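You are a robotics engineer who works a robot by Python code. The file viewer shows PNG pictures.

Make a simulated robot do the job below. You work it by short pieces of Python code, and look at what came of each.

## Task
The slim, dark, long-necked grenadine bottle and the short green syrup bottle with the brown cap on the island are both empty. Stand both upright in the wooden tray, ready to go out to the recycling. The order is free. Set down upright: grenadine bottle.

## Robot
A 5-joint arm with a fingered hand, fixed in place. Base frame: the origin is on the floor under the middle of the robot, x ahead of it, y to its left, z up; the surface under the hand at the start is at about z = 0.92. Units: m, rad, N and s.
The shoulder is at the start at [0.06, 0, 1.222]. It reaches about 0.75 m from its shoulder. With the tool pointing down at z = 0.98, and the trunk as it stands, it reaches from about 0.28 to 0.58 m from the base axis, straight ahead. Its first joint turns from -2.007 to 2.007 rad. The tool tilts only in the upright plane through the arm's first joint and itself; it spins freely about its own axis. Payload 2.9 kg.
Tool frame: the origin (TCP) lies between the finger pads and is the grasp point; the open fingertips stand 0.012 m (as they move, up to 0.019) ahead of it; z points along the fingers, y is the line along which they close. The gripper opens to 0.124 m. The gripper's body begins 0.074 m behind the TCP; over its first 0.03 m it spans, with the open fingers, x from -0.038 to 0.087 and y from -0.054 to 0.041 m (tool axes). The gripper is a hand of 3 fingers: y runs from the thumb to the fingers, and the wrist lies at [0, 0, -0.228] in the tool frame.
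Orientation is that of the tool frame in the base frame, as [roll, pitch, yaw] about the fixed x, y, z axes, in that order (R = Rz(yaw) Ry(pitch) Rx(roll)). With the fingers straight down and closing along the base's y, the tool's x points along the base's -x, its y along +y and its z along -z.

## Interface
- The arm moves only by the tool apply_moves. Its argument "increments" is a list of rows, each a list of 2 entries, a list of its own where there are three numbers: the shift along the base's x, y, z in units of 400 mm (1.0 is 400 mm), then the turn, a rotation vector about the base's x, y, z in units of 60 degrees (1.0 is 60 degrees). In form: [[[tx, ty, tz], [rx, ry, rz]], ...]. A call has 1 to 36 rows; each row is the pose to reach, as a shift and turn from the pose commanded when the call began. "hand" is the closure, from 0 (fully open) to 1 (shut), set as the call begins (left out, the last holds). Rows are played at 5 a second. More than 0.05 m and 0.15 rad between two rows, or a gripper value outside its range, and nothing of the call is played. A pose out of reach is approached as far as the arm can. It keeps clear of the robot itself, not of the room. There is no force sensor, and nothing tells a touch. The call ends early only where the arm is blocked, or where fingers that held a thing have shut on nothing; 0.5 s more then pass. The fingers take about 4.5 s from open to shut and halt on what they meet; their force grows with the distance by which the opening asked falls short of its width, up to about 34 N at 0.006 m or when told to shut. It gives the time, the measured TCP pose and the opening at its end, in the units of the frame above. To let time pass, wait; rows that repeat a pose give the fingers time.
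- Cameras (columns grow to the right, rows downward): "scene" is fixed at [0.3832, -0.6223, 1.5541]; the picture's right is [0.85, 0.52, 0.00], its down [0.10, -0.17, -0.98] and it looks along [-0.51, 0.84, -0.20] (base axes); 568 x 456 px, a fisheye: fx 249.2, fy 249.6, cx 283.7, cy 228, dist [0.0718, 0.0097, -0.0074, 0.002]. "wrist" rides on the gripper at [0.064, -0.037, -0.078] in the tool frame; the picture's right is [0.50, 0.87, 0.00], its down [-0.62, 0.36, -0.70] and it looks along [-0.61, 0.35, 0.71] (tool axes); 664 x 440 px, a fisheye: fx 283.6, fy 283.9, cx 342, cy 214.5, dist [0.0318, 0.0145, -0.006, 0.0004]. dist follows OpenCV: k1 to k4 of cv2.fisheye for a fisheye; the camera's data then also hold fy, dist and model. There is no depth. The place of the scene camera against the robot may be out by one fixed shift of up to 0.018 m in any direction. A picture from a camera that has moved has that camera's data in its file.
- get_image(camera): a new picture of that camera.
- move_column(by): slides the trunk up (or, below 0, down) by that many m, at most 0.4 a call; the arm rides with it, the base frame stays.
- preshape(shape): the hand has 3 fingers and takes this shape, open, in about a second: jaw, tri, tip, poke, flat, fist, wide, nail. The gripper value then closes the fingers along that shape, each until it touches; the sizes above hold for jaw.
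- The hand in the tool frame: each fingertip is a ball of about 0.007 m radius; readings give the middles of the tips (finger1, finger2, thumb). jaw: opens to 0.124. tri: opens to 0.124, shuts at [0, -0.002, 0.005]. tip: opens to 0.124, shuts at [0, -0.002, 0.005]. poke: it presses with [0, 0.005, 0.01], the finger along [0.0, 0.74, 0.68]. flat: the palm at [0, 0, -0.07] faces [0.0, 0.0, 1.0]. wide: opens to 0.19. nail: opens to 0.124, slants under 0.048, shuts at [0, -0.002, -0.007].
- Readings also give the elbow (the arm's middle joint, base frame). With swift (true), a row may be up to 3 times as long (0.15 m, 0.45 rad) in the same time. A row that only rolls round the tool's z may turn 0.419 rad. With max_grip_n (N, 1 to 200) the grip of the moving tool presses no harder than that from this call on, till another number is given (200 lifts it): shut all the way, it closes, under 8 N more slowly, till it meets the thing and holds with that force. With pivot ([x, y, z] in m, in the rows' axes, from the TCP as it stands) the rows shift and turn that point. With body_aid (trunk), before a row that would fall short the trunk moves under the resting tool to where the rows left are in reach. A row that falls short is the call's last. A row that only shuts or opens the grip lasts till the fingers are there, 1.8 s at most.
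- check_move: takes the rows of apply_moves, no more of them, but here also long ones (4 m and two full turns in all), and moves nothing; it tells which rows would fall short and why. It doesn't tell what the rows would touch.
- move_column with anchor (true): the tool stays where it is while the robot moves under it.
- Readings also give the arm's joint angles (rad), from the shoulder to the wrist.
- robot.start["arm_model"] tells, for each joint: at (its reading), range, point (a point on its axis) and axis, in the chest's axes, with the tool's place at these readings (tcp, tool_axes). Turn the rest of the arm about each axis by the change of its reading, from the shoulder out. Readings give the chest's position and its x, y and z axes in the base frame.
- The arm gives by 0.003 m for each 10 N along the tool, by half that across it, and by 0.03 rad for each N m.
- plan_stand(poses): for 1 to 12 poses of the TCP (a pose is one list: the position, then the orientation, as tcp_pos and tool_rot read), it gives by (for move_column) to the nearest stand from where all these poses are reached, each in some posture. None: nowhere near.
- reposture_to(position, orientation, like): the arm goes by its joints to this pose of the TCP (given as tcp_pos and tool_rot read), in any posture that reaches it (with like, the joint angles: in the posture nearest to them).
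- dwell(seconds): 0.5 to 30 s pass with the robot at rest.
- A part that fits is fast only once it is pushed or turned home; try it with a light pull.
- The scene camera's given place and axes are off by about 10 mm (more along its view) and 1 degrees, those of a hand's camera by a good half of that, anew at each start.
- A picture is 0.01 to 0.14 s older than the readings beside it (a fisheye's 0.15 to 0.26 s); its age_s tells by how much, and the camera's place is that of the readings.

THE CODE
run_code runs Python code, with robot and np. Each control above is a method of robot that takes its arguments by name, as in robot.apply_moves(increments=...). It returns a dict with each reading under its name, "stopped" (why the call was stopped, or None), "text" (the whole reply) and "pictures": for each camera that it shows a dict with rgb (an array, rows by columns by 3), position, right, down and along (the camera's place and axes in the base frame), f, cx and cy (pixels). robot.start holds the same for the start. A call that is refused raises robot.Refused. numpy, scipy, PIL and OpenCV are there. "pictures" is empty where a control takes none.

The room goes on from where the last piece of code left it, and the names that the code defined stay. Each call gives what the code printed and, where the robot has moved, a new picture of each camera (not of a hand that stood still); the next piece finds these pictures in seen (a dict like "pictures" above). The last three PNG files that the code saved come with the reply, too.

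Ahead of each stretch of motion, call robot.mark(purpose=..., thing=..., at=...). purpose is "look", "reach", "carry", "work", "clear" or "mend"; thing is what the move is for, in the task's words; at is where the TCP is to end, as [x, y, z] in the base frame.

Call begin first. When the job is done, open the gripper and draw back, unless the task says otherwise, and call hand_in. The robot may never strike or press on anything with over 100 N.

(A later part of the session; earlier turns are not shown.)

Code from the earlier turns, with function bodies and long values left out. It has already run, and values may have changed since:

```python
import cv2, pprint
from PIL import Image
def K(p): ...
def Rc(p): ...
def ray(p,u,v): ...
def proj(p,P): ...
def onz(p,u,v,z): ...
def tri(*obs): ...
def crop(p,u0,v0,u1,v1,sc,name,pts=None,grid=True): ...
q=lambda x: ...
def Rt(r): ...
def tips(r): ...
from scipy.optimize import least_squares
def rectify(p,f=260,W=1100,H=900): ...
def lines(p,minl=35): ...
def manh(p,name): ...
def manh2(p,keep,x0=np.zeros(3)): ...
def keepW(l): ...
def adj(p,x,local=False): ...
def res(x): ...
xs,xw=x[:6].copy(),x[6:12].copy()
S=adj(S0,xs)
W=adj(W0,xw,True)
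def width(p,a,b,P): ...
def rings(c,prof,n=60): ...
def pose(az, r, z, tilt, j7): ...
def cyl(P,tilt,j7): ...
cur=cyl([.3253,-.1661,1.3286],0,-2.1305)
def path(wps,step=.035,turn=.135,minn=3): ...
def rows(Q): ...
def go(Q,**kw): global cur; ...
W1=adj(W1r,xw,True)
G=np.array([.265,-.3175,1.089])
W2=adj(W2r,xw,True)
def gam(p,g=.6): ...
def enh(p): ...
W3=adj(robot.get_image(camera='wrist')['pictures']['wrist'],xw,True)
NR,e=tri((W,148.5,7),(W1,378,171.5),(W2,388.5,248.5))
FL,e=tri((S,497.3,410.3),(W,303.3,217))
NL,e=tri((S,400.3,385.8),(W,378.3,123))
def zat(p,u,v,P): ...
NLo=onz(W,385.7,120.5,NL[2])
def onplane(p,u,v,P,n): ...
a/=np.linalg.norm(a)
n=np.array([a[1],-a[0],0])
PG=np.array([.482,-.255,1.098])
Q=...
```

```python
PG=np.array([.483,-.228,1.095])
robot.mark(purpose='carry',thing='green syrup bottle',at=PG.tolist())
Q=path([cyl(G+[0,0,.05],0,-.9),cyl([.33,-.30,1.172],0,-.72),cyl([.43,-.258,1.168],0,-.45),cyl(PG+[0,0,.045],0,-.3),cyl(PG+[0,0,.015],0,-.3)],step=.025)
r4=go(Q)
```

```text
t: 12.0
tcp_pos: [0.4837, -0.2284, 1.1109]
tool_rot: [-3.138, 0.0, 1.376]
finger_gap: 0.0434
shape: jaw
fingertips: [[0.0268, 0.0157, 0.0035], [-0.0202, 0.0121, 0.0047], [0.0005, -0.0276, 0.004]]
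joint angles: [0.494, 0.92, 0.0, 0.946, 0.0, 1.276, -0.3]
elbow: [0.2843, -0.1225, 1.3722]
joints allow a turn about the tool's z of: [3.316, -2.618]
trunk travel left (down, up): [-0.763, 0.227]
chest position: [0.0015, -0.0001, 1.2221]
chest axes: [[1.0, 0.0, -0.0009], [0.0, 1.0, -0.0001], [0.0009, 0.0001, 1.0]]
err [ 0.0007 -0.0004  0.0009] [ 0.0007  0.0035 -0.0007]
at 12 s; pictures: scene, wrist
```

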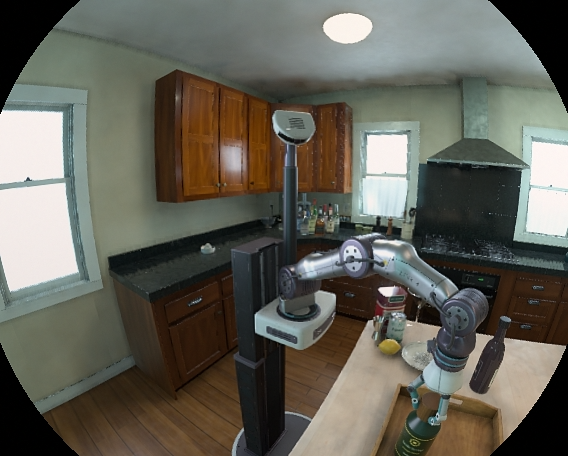

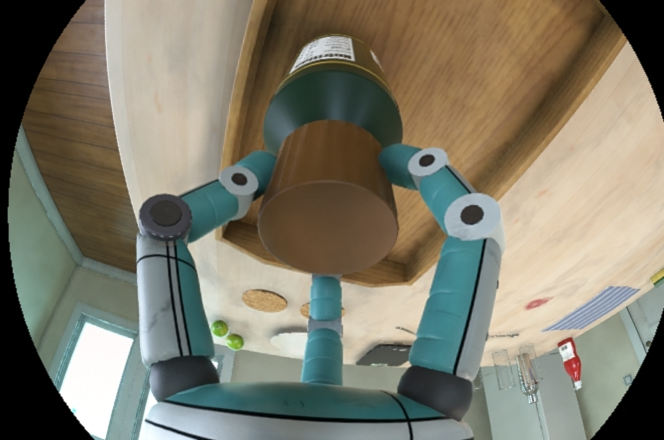

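```python
W4r=robot.get_image(camera='wrist')['pictures']['wrist'];W4=adj(W4r,xw,True)
def ortho(p,x0,x1,y0,y1,z,res=.001):
    X,Y=np.meshgrid(np.arange(x0,x1-1e-9,res),np.arange(y1,y0+1e-9,-res))
    uv=proj(p,np.c_[X.ravel(),Y.ravel(),np.full(X.size,z)]).astype(np.float32)
    return cv2.remap(p['rgb'],uv[:,0].reshape(X.shape),uv[:,1].reshape(X.shape),cv2.INTER_CUBIC)
def hp(im):
    g=im.astype(np.float32).mean(2);return cv2.GaussianBlur(g,(0,0),1)-cv2.GaussianBlur(g,(0,0),6)
def sweep(a,b,box):
    out=[]
    for z in np.arange(.90,.95,.0005):
        A=hp(ortho(a,*box,z));B=hp(ortho(b,*box,z));out.append((np.corrcoef(A.ravel(),B.ravel())[0,1],z))
    return np.round(max(out),4)
Image.fromarray(np.hstack([ortho(p,.2,.8,-.8,0,.927) for p in (W1,W2,W4)])).save('a.png')
for a in (W1,W2,W3):
    print('tray',sweep(a,W4,(.58,.67,-.25,-.15)),'island',sweep(a,W4,(.32,.37,-.32,-.22)),sweep(a,W4,(.25,.35,-.6,-.5)))
```

```text
tray [0.8312 0.929 ] island [0.1211 0.919 ] [0.1893 0.935 ]
tray [0.8224 0.9265] island [0.8802 0.9165] [0.0749 0.931 ]
tray [0.8382 0.9275] island [0.8633 0.917 ] [0.1121 0.934 ]
at 12 s; pictures: a.png
```

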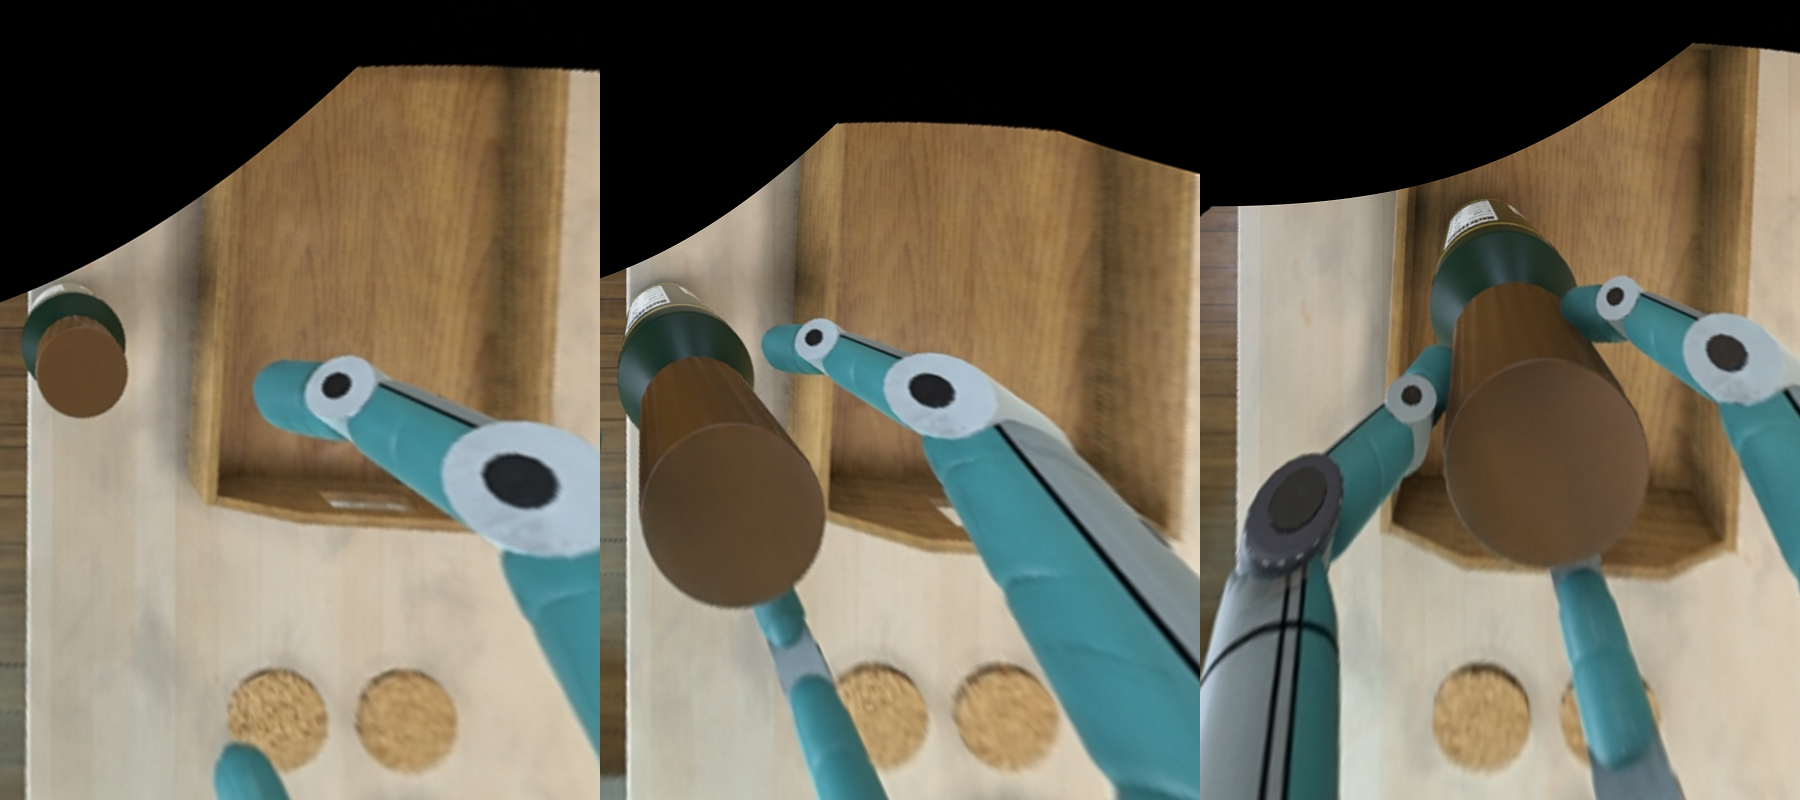

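```python
PG[2]=1.0965
r5=go(path([cyl(PG,0,-.3)],step=.007))
W5r=robot.get_image(camera='wrist')['pictures']['wrist']
def shift(a,b,box):
    u0,v0,u1,v1=box
    A=a['rgb'][v0:v1,u0:u1].astype(np.float32).mean(2);B=b['rgb'][v0:v1,u0:u1].astype(np.float32).mean(2)
    return cv2.findTransformECC(A,B,np.eye(2,3,dtype=np.float32),cv2.MOTION_TRANSLATION)[1][:,2]
print(shift(W4r,W5r,(290,105,370,200)),shift(W4r,W5r,(305,40,360,80)))
Image.fromarray(np.hstack([cv2.resize(p['rgb'][0:290,220:440],None,fx=3,fy=3) for p in (W4r,W5r)])).save('a.png')
```

```text
t: 13.3
tcp_pos: [0.4831, -0.2278, 1.0964]
tool_rot: [-3.137, 0.0, 1.376]
finger_gap: 0.0438
shape: jaw
fingertips: [[0.0268, 0.0157, 0.0035], [-0.0208, 0.0121, 0.0041], [0.0005, -0.0276, 0.004]]
joint angles: [0.496, 0.937, 0.0, 0.97, 0.0, 1.236, -0.3]
elbow: [0.2859, -0.1201, 1.3684]
joints allow a turn about the tool's z of: [3.316, -2.618]
trunk travel left (down, up): [-0.763, 0.227]
chest position: [0.0013, -0.0001, 1.2221]
chest axes: [[1.0, 0.0, -0.0007], [0.0, 1.0, -0.0001], [0.0007, 0.0001, 1.0]]
err [ 0.0001  0.0002 -0.0001] [ 0.0009  0.0045 -0.0007]
[-0.0295  0.3037] [0.3388 0.1119]
at 13 s; pictures: scene, wrist, a.png
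```

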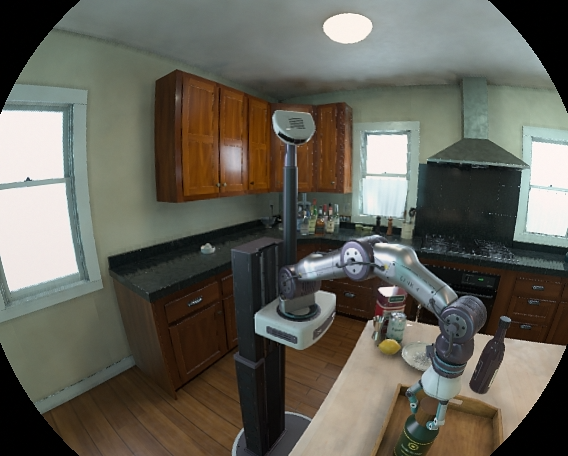

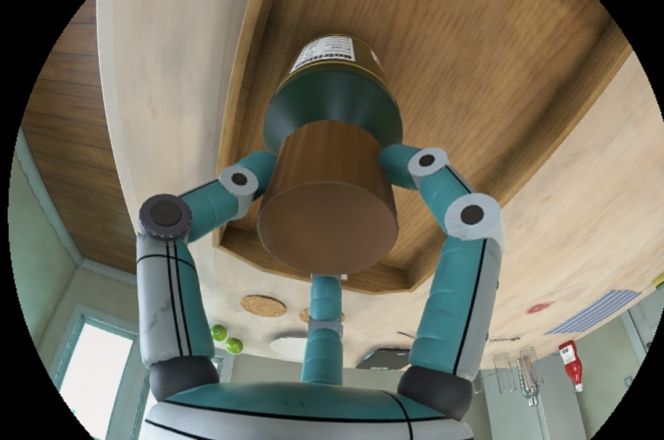

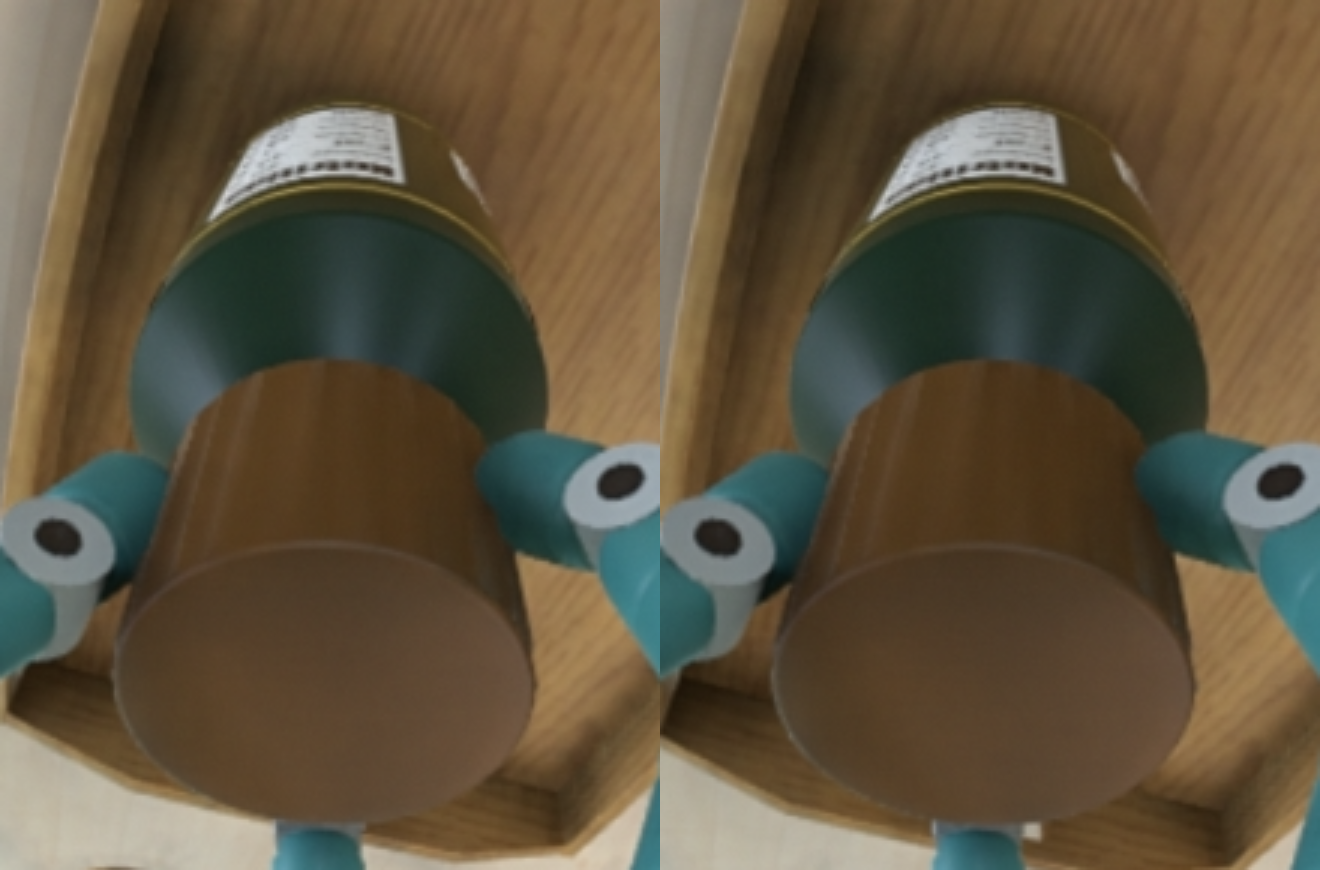

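```python
robot.mark(purpose='clear',thing='green syrup bottle',at=[.483,-.228,1.15])
r6=go([cur.copy()],hand=.33)
W6r=robot.get_image(camera='wrist')['pictures']['wrist']
print(shift(W5r,W6r,(290,105,370,200)),shift(W5r,W6r,(305,40,360,80)))
```

```text
t: 14.5
tcp_pos: [0.4833, -0.2276, 1.0961]
tool_rot: [-3.137, 0.0, 1.376]
finger_gap: 0.0824
shape: jaw
fingertips: [[0.0418, 0.0246, 0.005], [-0.0409, 0.0244, 0.0045], [0.0006, -0.0479, 0.0041]]
joint angles: [0.496, 0.937, 0.0, 0.972, 0.0, 1.236, -0.3]
elbow: [0.2859, -0.1201, 1.3684]
joints allow a turn about the tool's z of: [3.316, -2.618]
trunk travel left (down, up): [-0.763, 0.227]
chest position: [0.0015, -0.0001, 1.2221]
chest axes: [[1.0, 0.0, -0.0009], [0.0, 1.0, -0.0001], [0.0009, 0.0001, 1.0]]
err [ 0.0003  0.0004 -0.0004] [ 0.0009  0.0045 -0.0007]
[-1.6693  3.4139] [-1.009   1.4617]
at 15 s; pictures: scene, wrist
```

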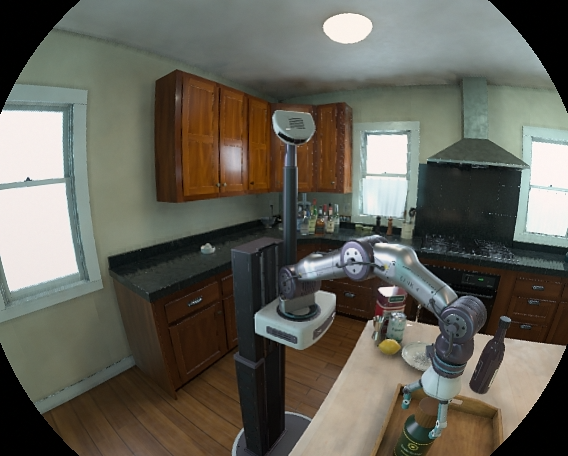

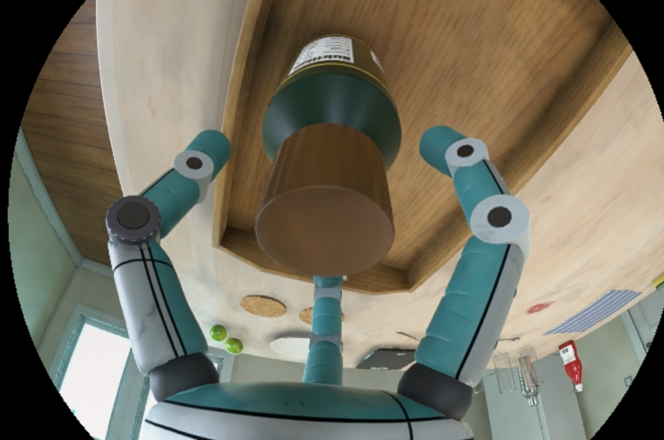

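```python
B=np.array([.6787,.0878]);bz,br=cyl([*B,0],0,0)[:2];print(bz,br)
sph=[]
for a in np.radians([30,150,270]):
    for rr,z in[(.069,.005),(.067,-.015),(.062,-.035),(.048,-.052),(.035,-.07)]: sph.append([rr*np.cos(a),rr*np.sin(a),z,.009])
for z in(-.1,-.13,-.16,-.19): sph.append([0,0,z,.042])
sph+=[[0,0,-.228,.052],[.072,-.042,-.086,.022]];sph=np.array(sph)
def dcyl(P,c,r,z1):
    a=np.hypot(*(P[:,:2]-c).T)-r;b=P[:,2]-z1
    return np.hypot(np.maximum(a,0),np.maximum(b,0))+np.minimum(np.maximum(a,b),0)
def dbox(P,lo,hi): return np.linalg.norm(np.maximum(np.maximum(np.array(lo)-P,P-np.array(hi)),0),axis=1)
obst={'green':lambda P:dcyl(P,PG[:2],.036,1.118),'gren':lambda P:np.minimum(dcyl(P,B,.033,1.11),dcyl(P,B,.017,1.19)),'plate':lambda P:dcyl(P,[.48,.174],.1,.955),
 'lwall':lambda P:dbox(P,[.41,-.045,.9],[.73,-.02,.983]),'nwall':lambda P:dbox(P,[.395,-.48,.9],[.425,-.02,.963])}
def clear(Q):
    for k in Q:
        p,R=pose(*k);P=p+sph[:,:3]@R.T
        print(p.round(3),np.round(k[3:],2),{n:round(float((f(P)-sph[:,3]).min()),3) for n,f in obst.items()})
H=np.pi/2
pre=np.array([bz-.0235,.54,1.022,H,H])
Q=path([cyl(PG+[0,0,.055],0,-.3),[-.3,.495,1.175,.45,.3],[.02,.52,1.11,1.2,1.2],pre],step=.03,turn=.142)
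clear(Q);print(robot.check_move(increments=rows(Q))['text'])
```

```text
0.1409017599635778 0.6251958413169428
[ 0.483 -0.228  1.11 ] [ 0.  -0.3] {'green': 0.023, 'gren': 0.262, 'plate': 0.285, 'lwall': 0.17, 'nwall': 0.133}
[ 0.483 -0.228  1.137] [ 0.  -0.3] {'green': 0.027, 'gren': 0.263, 'plate': 0.3, 'lwall': 0.189, 'nwall': 0.16}
[ 0.489 -0.22   1.161] [ 0.05 -0.24] {'green': 0.037, 'gren': 0.257, 'plate': 0.311, 'lwall': 0.205, 'nwall': 0.181}
[ 0.501 -0.202  1.168] [ 0.15 -0.1 ] {'green': 0.037, 'gren': 0.24, 'plate': 0.311, 'lwall': 0.207, 'nwall': 0.181}
[ 0.513 -0.184  1.172] [0.25 0.04] {'green': 0.043, 'gren': 0.224, 'plate': 0.293, 'lwall': 0.191, 'nwall': 0.18}
[ 0.523 -0.164  1.174] [0.36 0.18] {'green': 0.051, 'gren': 0.209, 'plate': 0.272, 'lwall': 0.176, 'nwall': 0.179}
[ 0.534 -0.144  1.175] [0.46 0.31] {'green': 0.051, 'gren': 0.19, 'plate': 0.251, 'lwall': 0.161, 'nwall': 0.179}
[ 0.543 -0.123  1.173] [0.56 0.45] {'green': 0.05, 'gren': 0.171, 'plate': 0.23, 'lwall': 0.148, 'nwall': 0.18}
[ 0.551 -0.1    1.168] [0.67 0.58] {'green': 0.054, 'gren': 0.154, 'plate': 0.209, 'lwall': 0.136, 'nwall': 0.18}
[ 0.559 -0.078  1.16 ] [0.77 0.7 ] {'green': 0.065, 'gren': 0.139, 'plate': 0.188, 'lwall': 0.128, 'nwall': 0.181}
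[ 0.565 -0.055  1.15 ] [0.87 0.83] {'green': 0.082, 'gren': 0.12, 'plate': 0.17, 'lwall': 0.121, 'nwall': 0.182}
[ 0.57  -0.033  1.139] [0.97 0.94] {'green': 0.102, 'gren': 0.097, 'plate': 0.154, 'lwall': 0.119, 'nwall': 0.186}
[ 0.574 -0.013  1.127] [1.07 1.06] {'green': 0.124, 'gren': 0.079, 'plate': 0.14, 'lwall': 0.105, 'nwall': 0.175}
[0.578 0.006 1.114] [1.17 1.17] {'green': 0.145, 'gren': 0.066, 'plate': 0.129, 'lwall': 0.082, 'nwall': 0.159}
[0.582 0.022 1.099] [1.27 1.28] {'green': 0.165, 'gren': 0.058, 'plate': 0.118, 'lwall': 0.06, 'nwall': 0.138}
[0.587 0.037 1.077] [1.37 1.38] {'green': 0.179, 'gren': 0.054, 'plate': 0.102, 'lwall': 0.034, 'nwall': 0.11}
[0.591 0.051 1.051] [1.47 1.48] {'green': 0.189, 'gren': 0.053, 'plate': 0.069, 'lwall': 0.024, 'nwall': 0.073}
[0.594 0.059 1.032] [1.54 1.54] {'green': 0.196, 'gren': 0.053, 'plate': 0.042, 'lwall': 0.033, 'nwall': 0.045}
[0.596 0.063 1.022] [1.57 1.57] {'green': 0.198, 'gren': 0.052, 'plate': 0.029, 'lwall': 0.028, 'nwall': 0.034}
every row is in reach
fingertips at the last pose, as now bent (base frame): [[0.604, 0.04, 1.064], [0.604, 0.04, 0.981], [0.595, 0.112, 1.022]]
at 15 s; pictures: scene, wrist
```

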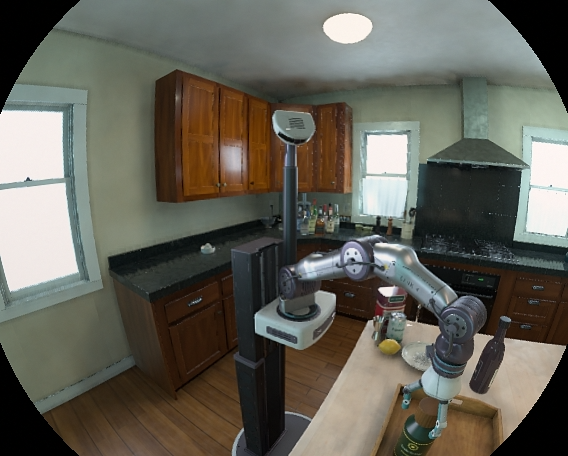

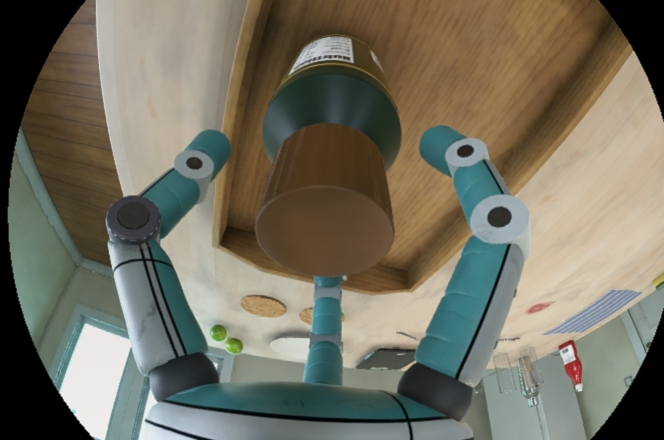

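```python
Q=path([cyl(PG+[0,0,.055],0,-.3),[-.3,.495,1.175,.45,.3],[.06,.522,1.11,1.27,1.3],pre],step=.03,turn=.14)
robot.mark(purpose='reach',thing='grenadine bottle',at=pose(*pre)[0].tolist())
r7=go(Q,hand=0.)
W7r=robot.get_image(camera='wrist')['pictures']['wrist'];S7r=robot.get_image(camera='scene')['pictures']['scene']
W7=adj(W7r,xw,True);S7=adj(S7r,xs)
g=rings(B,[(.922,.032),(1.06,.032),(1.11,.015),(1.179,.016)])
crop(W7,120,0,540,300,3,'a.png',g);crop(S7,370,290,530,456,7,'b.png',np.vstack([g,tips(r7)]))
```

```text
t: 19.6
tcp_pos: [0.5946, 0.064, 1.0227]
tool_rot: [1.881, -1.569, 1.375]
finger_gap: 0.123
shape: jaw
fingertips: [[0.0589, 0.0335, 0.0043], [-0.0591, 0.0341, 0.0052], [0.0001, -0.0685, 0.0036]]
joint angles: [-0.115, 1.358, 0.0, 1.862, 0.0, -1.649, 1.571]
elbow: [0.3525, 0.0345, 1.2508]
joints allow a turn about the tool's z of: [1.396, -4.538]
trunk travel left (down, up): [-0.763, 0.227]
chest position: [0.0016, 0.0008, 1.2207]
chest axes: [[1.0, 0.0, -0.001], [0.0, 1.0, -0.0013], [0.001, 0.0013, 1.0]]
err [-0.0014  0.0007  0.0007] [-0.0018  0.0003 -0.003 ]
at 20 s; pictures: scene, wrist, a.png, b.png
```

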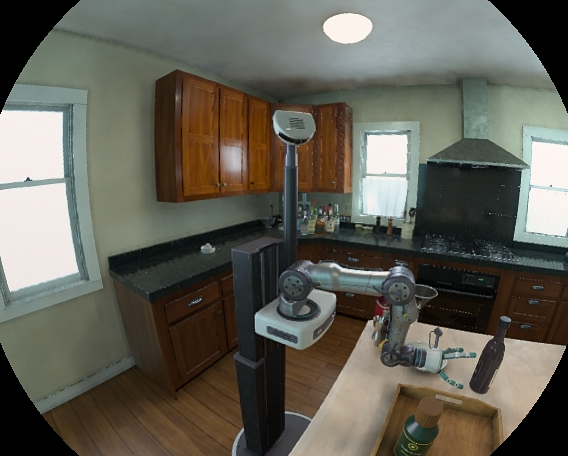

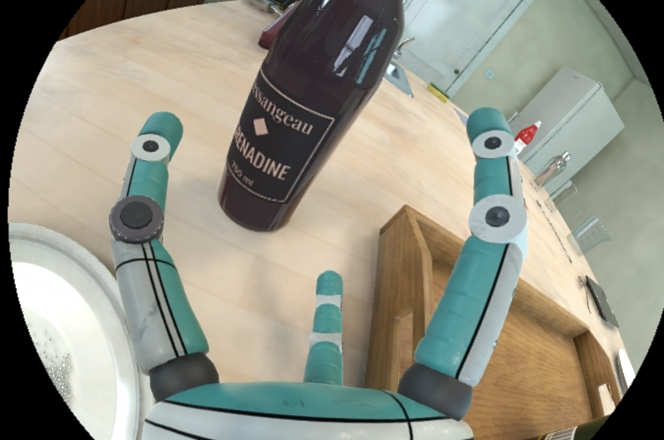

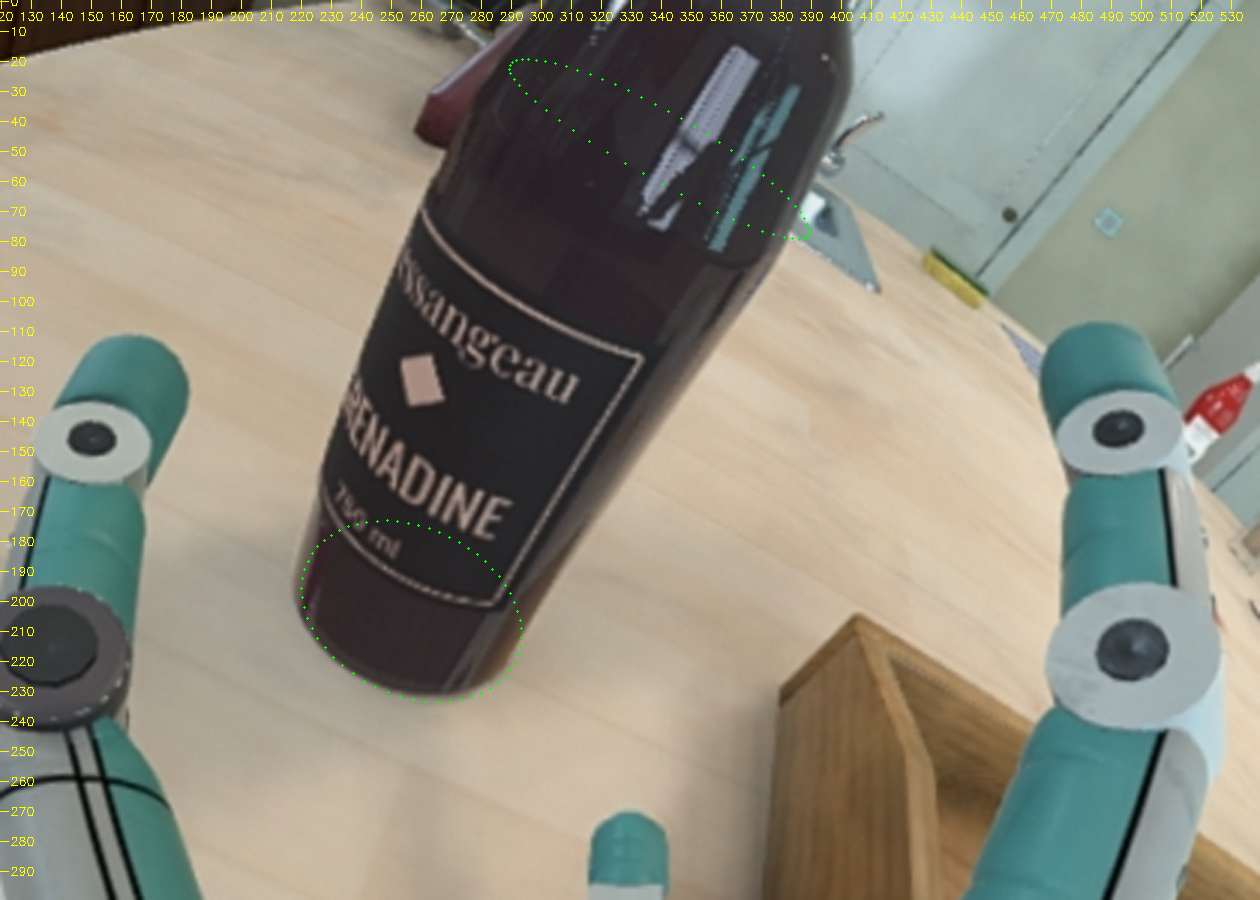

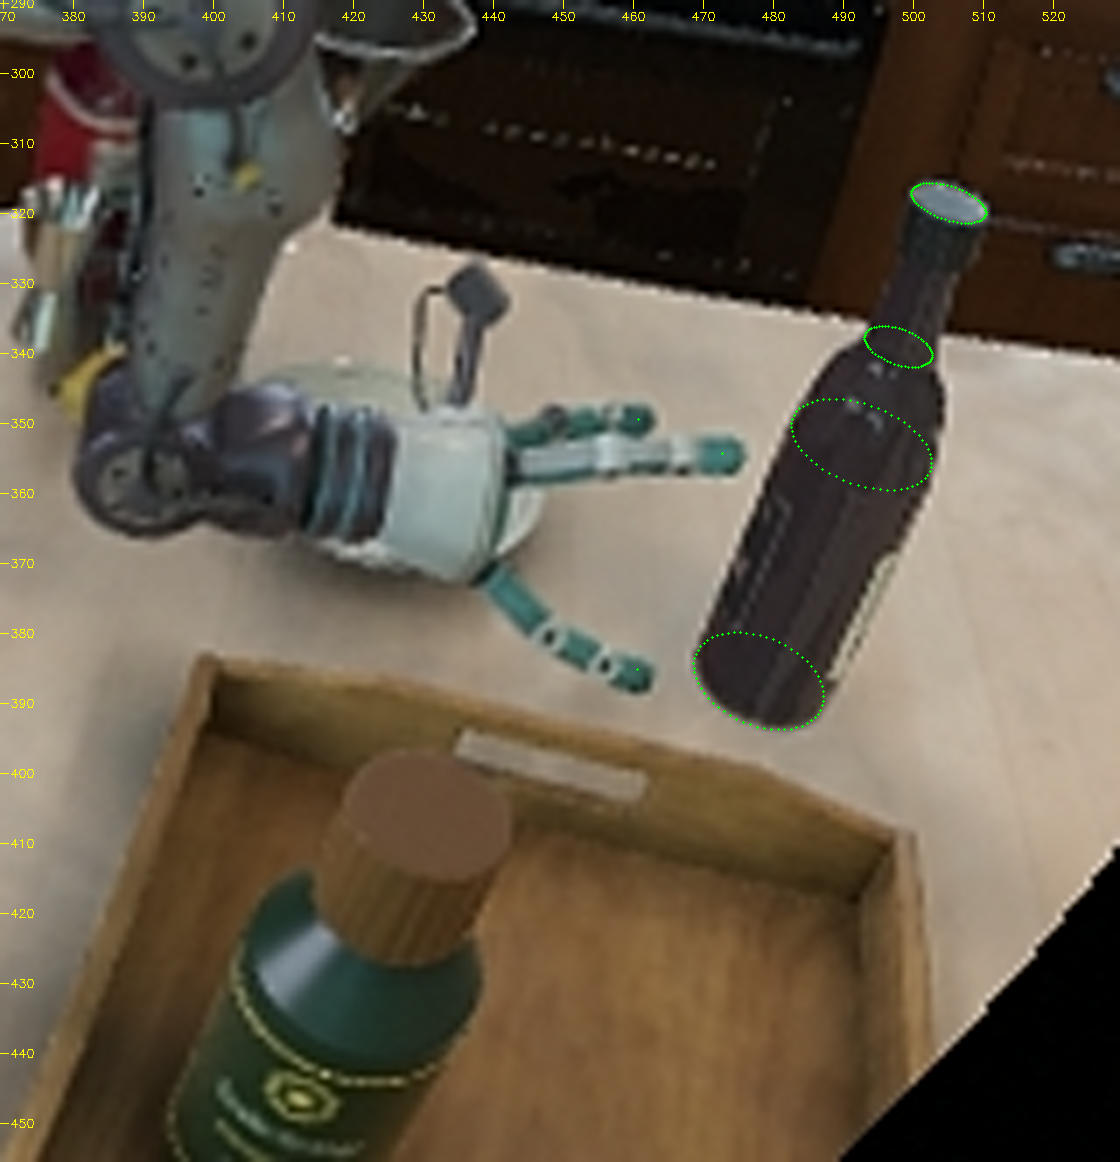

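```python
def edge(p,v,ua,ub):
    g=p['rgb'][v,ua:ub+1].astype(float).mean(1);d=np.abs(np.diff(g));i=d.argmax();lo=max(i-1,0);w=d[lo:i+2]
    return ua+.5+(np.arange(lo,lo+len(w))*w).sum()/w.sum()
E=[]
for v,u in[(60,264),(80,255),(100,247),(130,235),(160,226),(180,221)]:E.append((W7,edge(W7,v,u-5,u+2),v))
for v,u in[(40,401),(60,393),(85,380),(110,361),(140,339),(170,318),(190,305)]:E.append((W7,edge(W7,v,u-4,u+5),v))
for v,u in[(225,345),(240,345),(255,345),(225,372),(245,374),(255,375)]:E.append((W,edge(W,v,u-3,u+3),v))
for v,u in[(360,478),(368,475),(377,471),(360,502),(365,500)]:E.append((S,edge(S,v,u-3,u+3),v))
def dl(x,p,u,v):
    d=ray(p,u,v)[:2];d/=np.linalg.norm(d);w=x[:2]-p['position'][:2];return abs(d[0]*w[1]-d[1]*w[0])
o=least_squares(lambda x:[(dl(x,*e)-x[2])*(1 if e[0] is W7 else .4) for e in E],[*B,.032]);print(o.x)
for e in E[:13]:print(round(e[1],1),e[2],zat(*e,o.x)[2].round(3),round(dl(o.x,*e),4))
B2=o.x[:2];p,R=pose(*cur);print('in tool',R.T@(np.r_[B2,p[2]]-p))
print('tcp by cam',W7r['position']-Rt(r7)@[.064,-.037,-.078],p)
```

```text
[0.6808 0.0915 0.0326]
262.9 60 1.032 0.0331
254.6 80 1.018 0.033
246.5 100 1.004 0.033
235.4 130 0.979 0.0329
226.4 160 0.951 0.0319
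220.6 180 0.929 0.0315
399.5 40 1.081 0.0286
390.5 60 1.069 0.031
378.7 85 1.053 0.0337
362.2 110 1.034 0.0342
341.1 140 1.009 0.034
320.5 170 0.981 0.0337
305.6 190 0.958 0.0326
in tool [ 0.     -0.0182  0.0875]
tcp by cam [0.5954 0.0627 1.0235] [0.596  0.0633 1.022 ]
at 20 s; pictures: none, as the robot has not moved
```

```python
B=B2.copy();bz,br=cyl([*B,0],0,0)[:2]
gr=np.array([bz-.0148/br,br,1.011,H,H]);print(gr)
robot.mark(purpose='reach',thing='grenadine bottle',at=pose(*gr)[0].tolist())
r8=go(path([gr],step=.02))
W8r=robot.get_image(camera='wrist')['pictures']['wrist'];S8r=robot.get_image(camera='scene')['pictures']['scene']
W8=adj(W8r,xw,True);S8=adj(S8r,xs)
g=rings(B,[(.922,.032),(.965,.033),(1.011,.033),(1.057,.033)])
crop(W8,80,0,560,440,3,'a.png',np.vstack([g,tips(r8)]));crop(S8,370,290,530,456,7,'b.png',np.vstack([g,tips(r8)]))
```

```text
[0.1228 0.6278 1.011  1.5708 1.5708]
t: 21.2
tcp_pos: [0.6836, 0.0768, 1.0103]
tool_rot: [1.468, -1.567, 1.797]
finger_gap: 0.123
shape: jaw
fingertips: [[0.0589, 0.0335, 0.0043], [-0.0591, 0.0341, 0.0052], [0.0001, -0.0685, 0.0036]]
joint angles: [-0.122, 1.478, 0.0, 1.344, 0.0, -1.253, 1.569]
elbow: [0.3498, 0.0357, 1.2156]
joints allow a turn about the tool's z of: [1.396, -4.538]
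trunk travel left (down, up): [-0.763, 0.227]
chest position: [0.0019, 0.0009, 1.2207]
chest axes: [[1.0, 0.0, -0.0013], [0.0, 1.0, -0.0014], [0.0013, 0.0014, 1.0]]
err [ 0.0008 -0.0001 -0.0007] [-0.0037 -0.0009  0.0007]
at 21 s; pictures: scene, wrist, a.png, b.png
```

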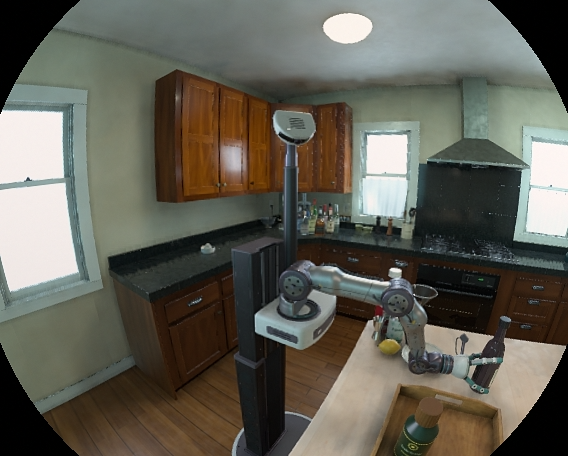

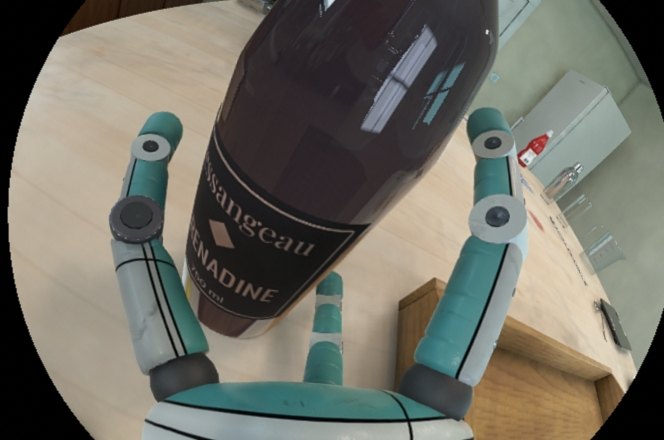

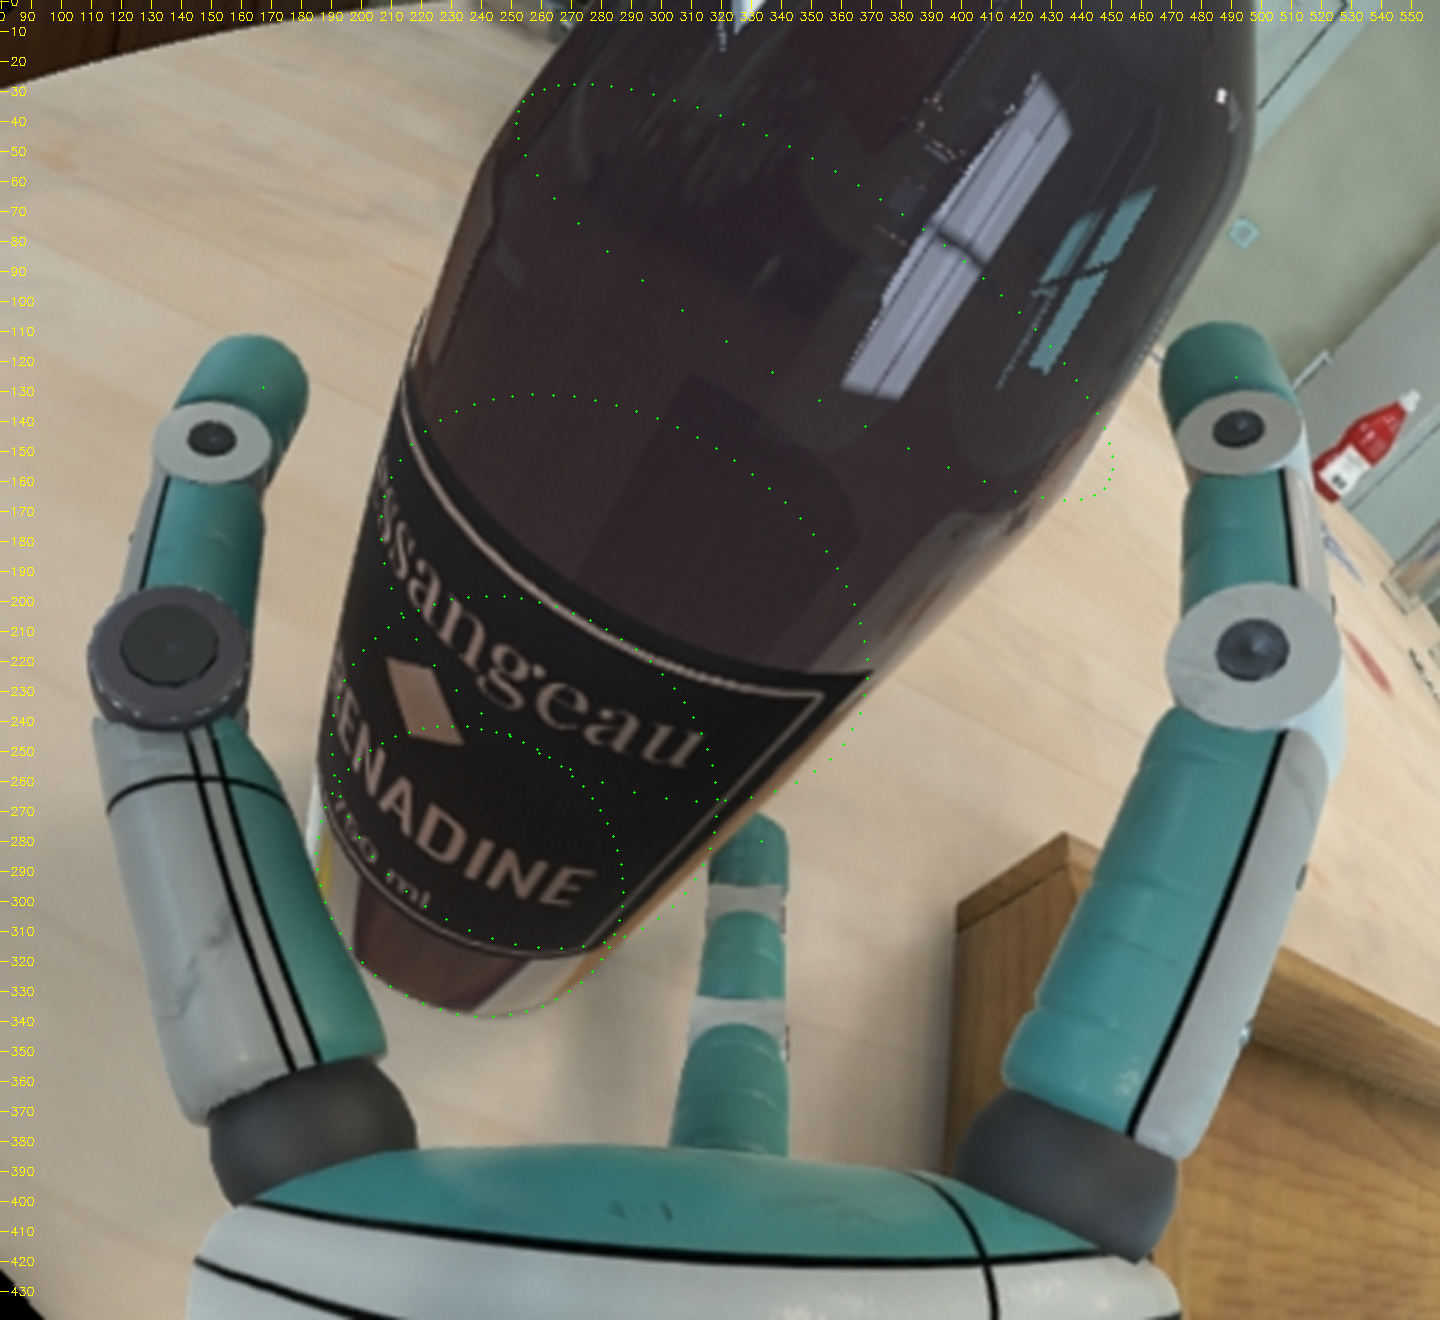

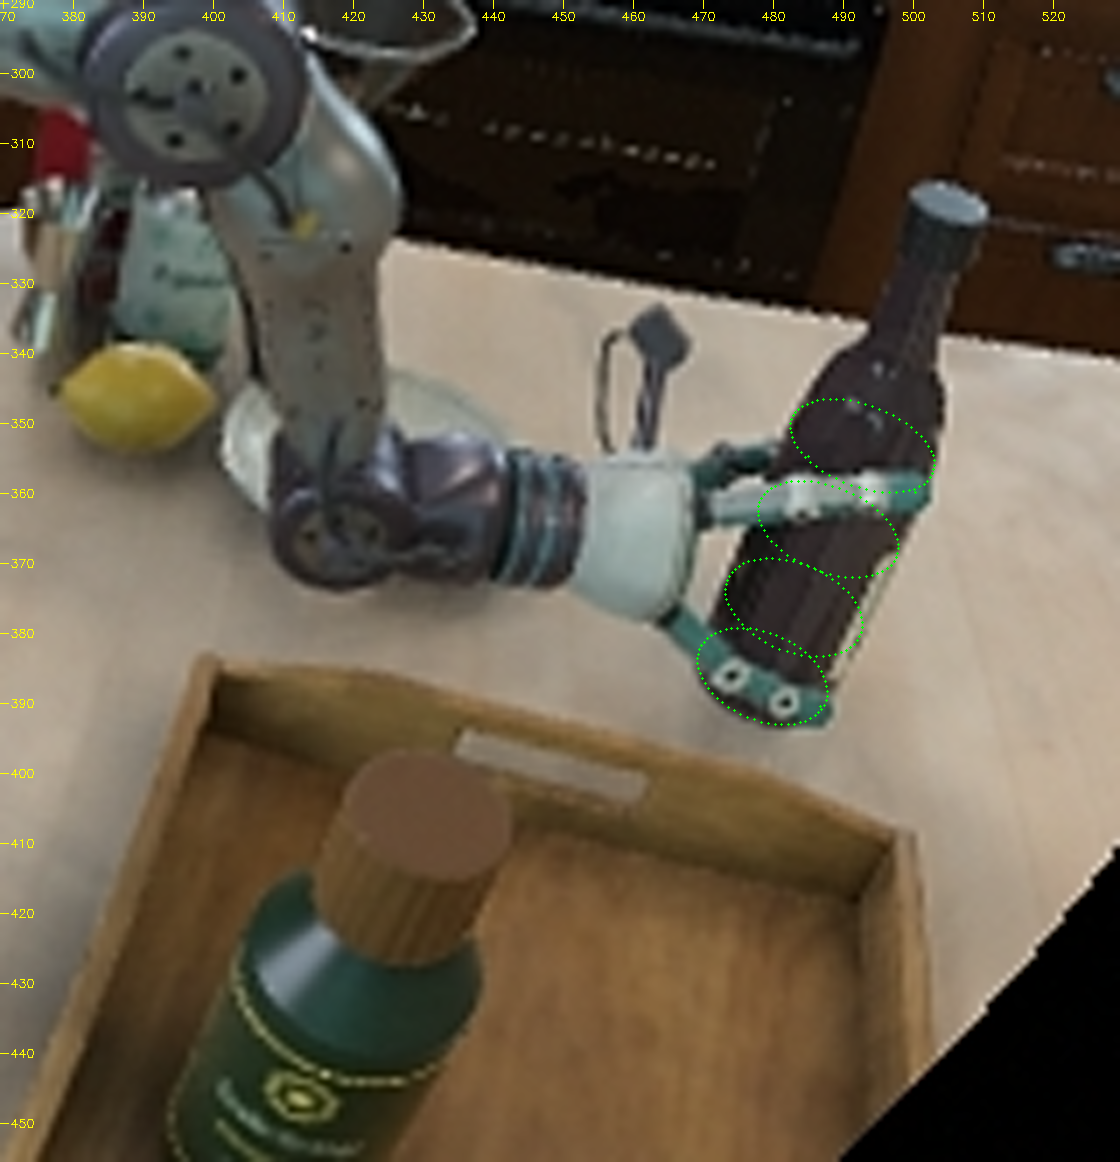

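```python
r9=go([cur.copy()],hand=1.0,max_grip_n=22)
W9r=robot.get_image(camera='wrist')['pictures']['wrist'];S9r=robot.get_image(camera='scene')['pictures']['scene']
W9=adj(W9r,xw,True);S9=adj(S9r,xs)
g=rings(B,[(.922,.032),(1.057,.033),(1.179,.016)])
crop(W9,80,0,560,440,3,'a.png',np.vstack([g,tips(r9)]));crop(S9,370,290,530,456,7,'b.png',np.vstack([g,tips(r9)]))
```

```text
t: 24.5
tcp_pos: [0.6837, 0.0765, 1.0104]
tool_rot: [1.436, -1.566, 1.826]
finger_gap: 0.07
shape: jaw
fingertips: [[0.0299, 0.0176, 0.0043], [-0.0309, 0.0171, 0.0041], [-0.0005, -0.055, 0.0045]]
joint angles: [-0.122, 1.478, 0.0, 1.346, 0.0, -1.255, 1.567]
elbow: [0.3498, 0.0357, 1.2156]
joints allow a turn about the tool's z of: [1.396, -4.538]
trunk travel left (down, up): [-0.763, 0.227]
chest position: [0.002, 0.0017, 1.221]
chest axes: [[1.0, 0.0, -0.0015], [0.0, 1.0, -0.0011], [0.0015, 0.0011, 1.0]]
err [ 0.0009 -0.0004 -0.0006] [-0.0046 -0.0012 -0.0023]
at 25 s; pictures: scene, wrist, a.png, b.png
```

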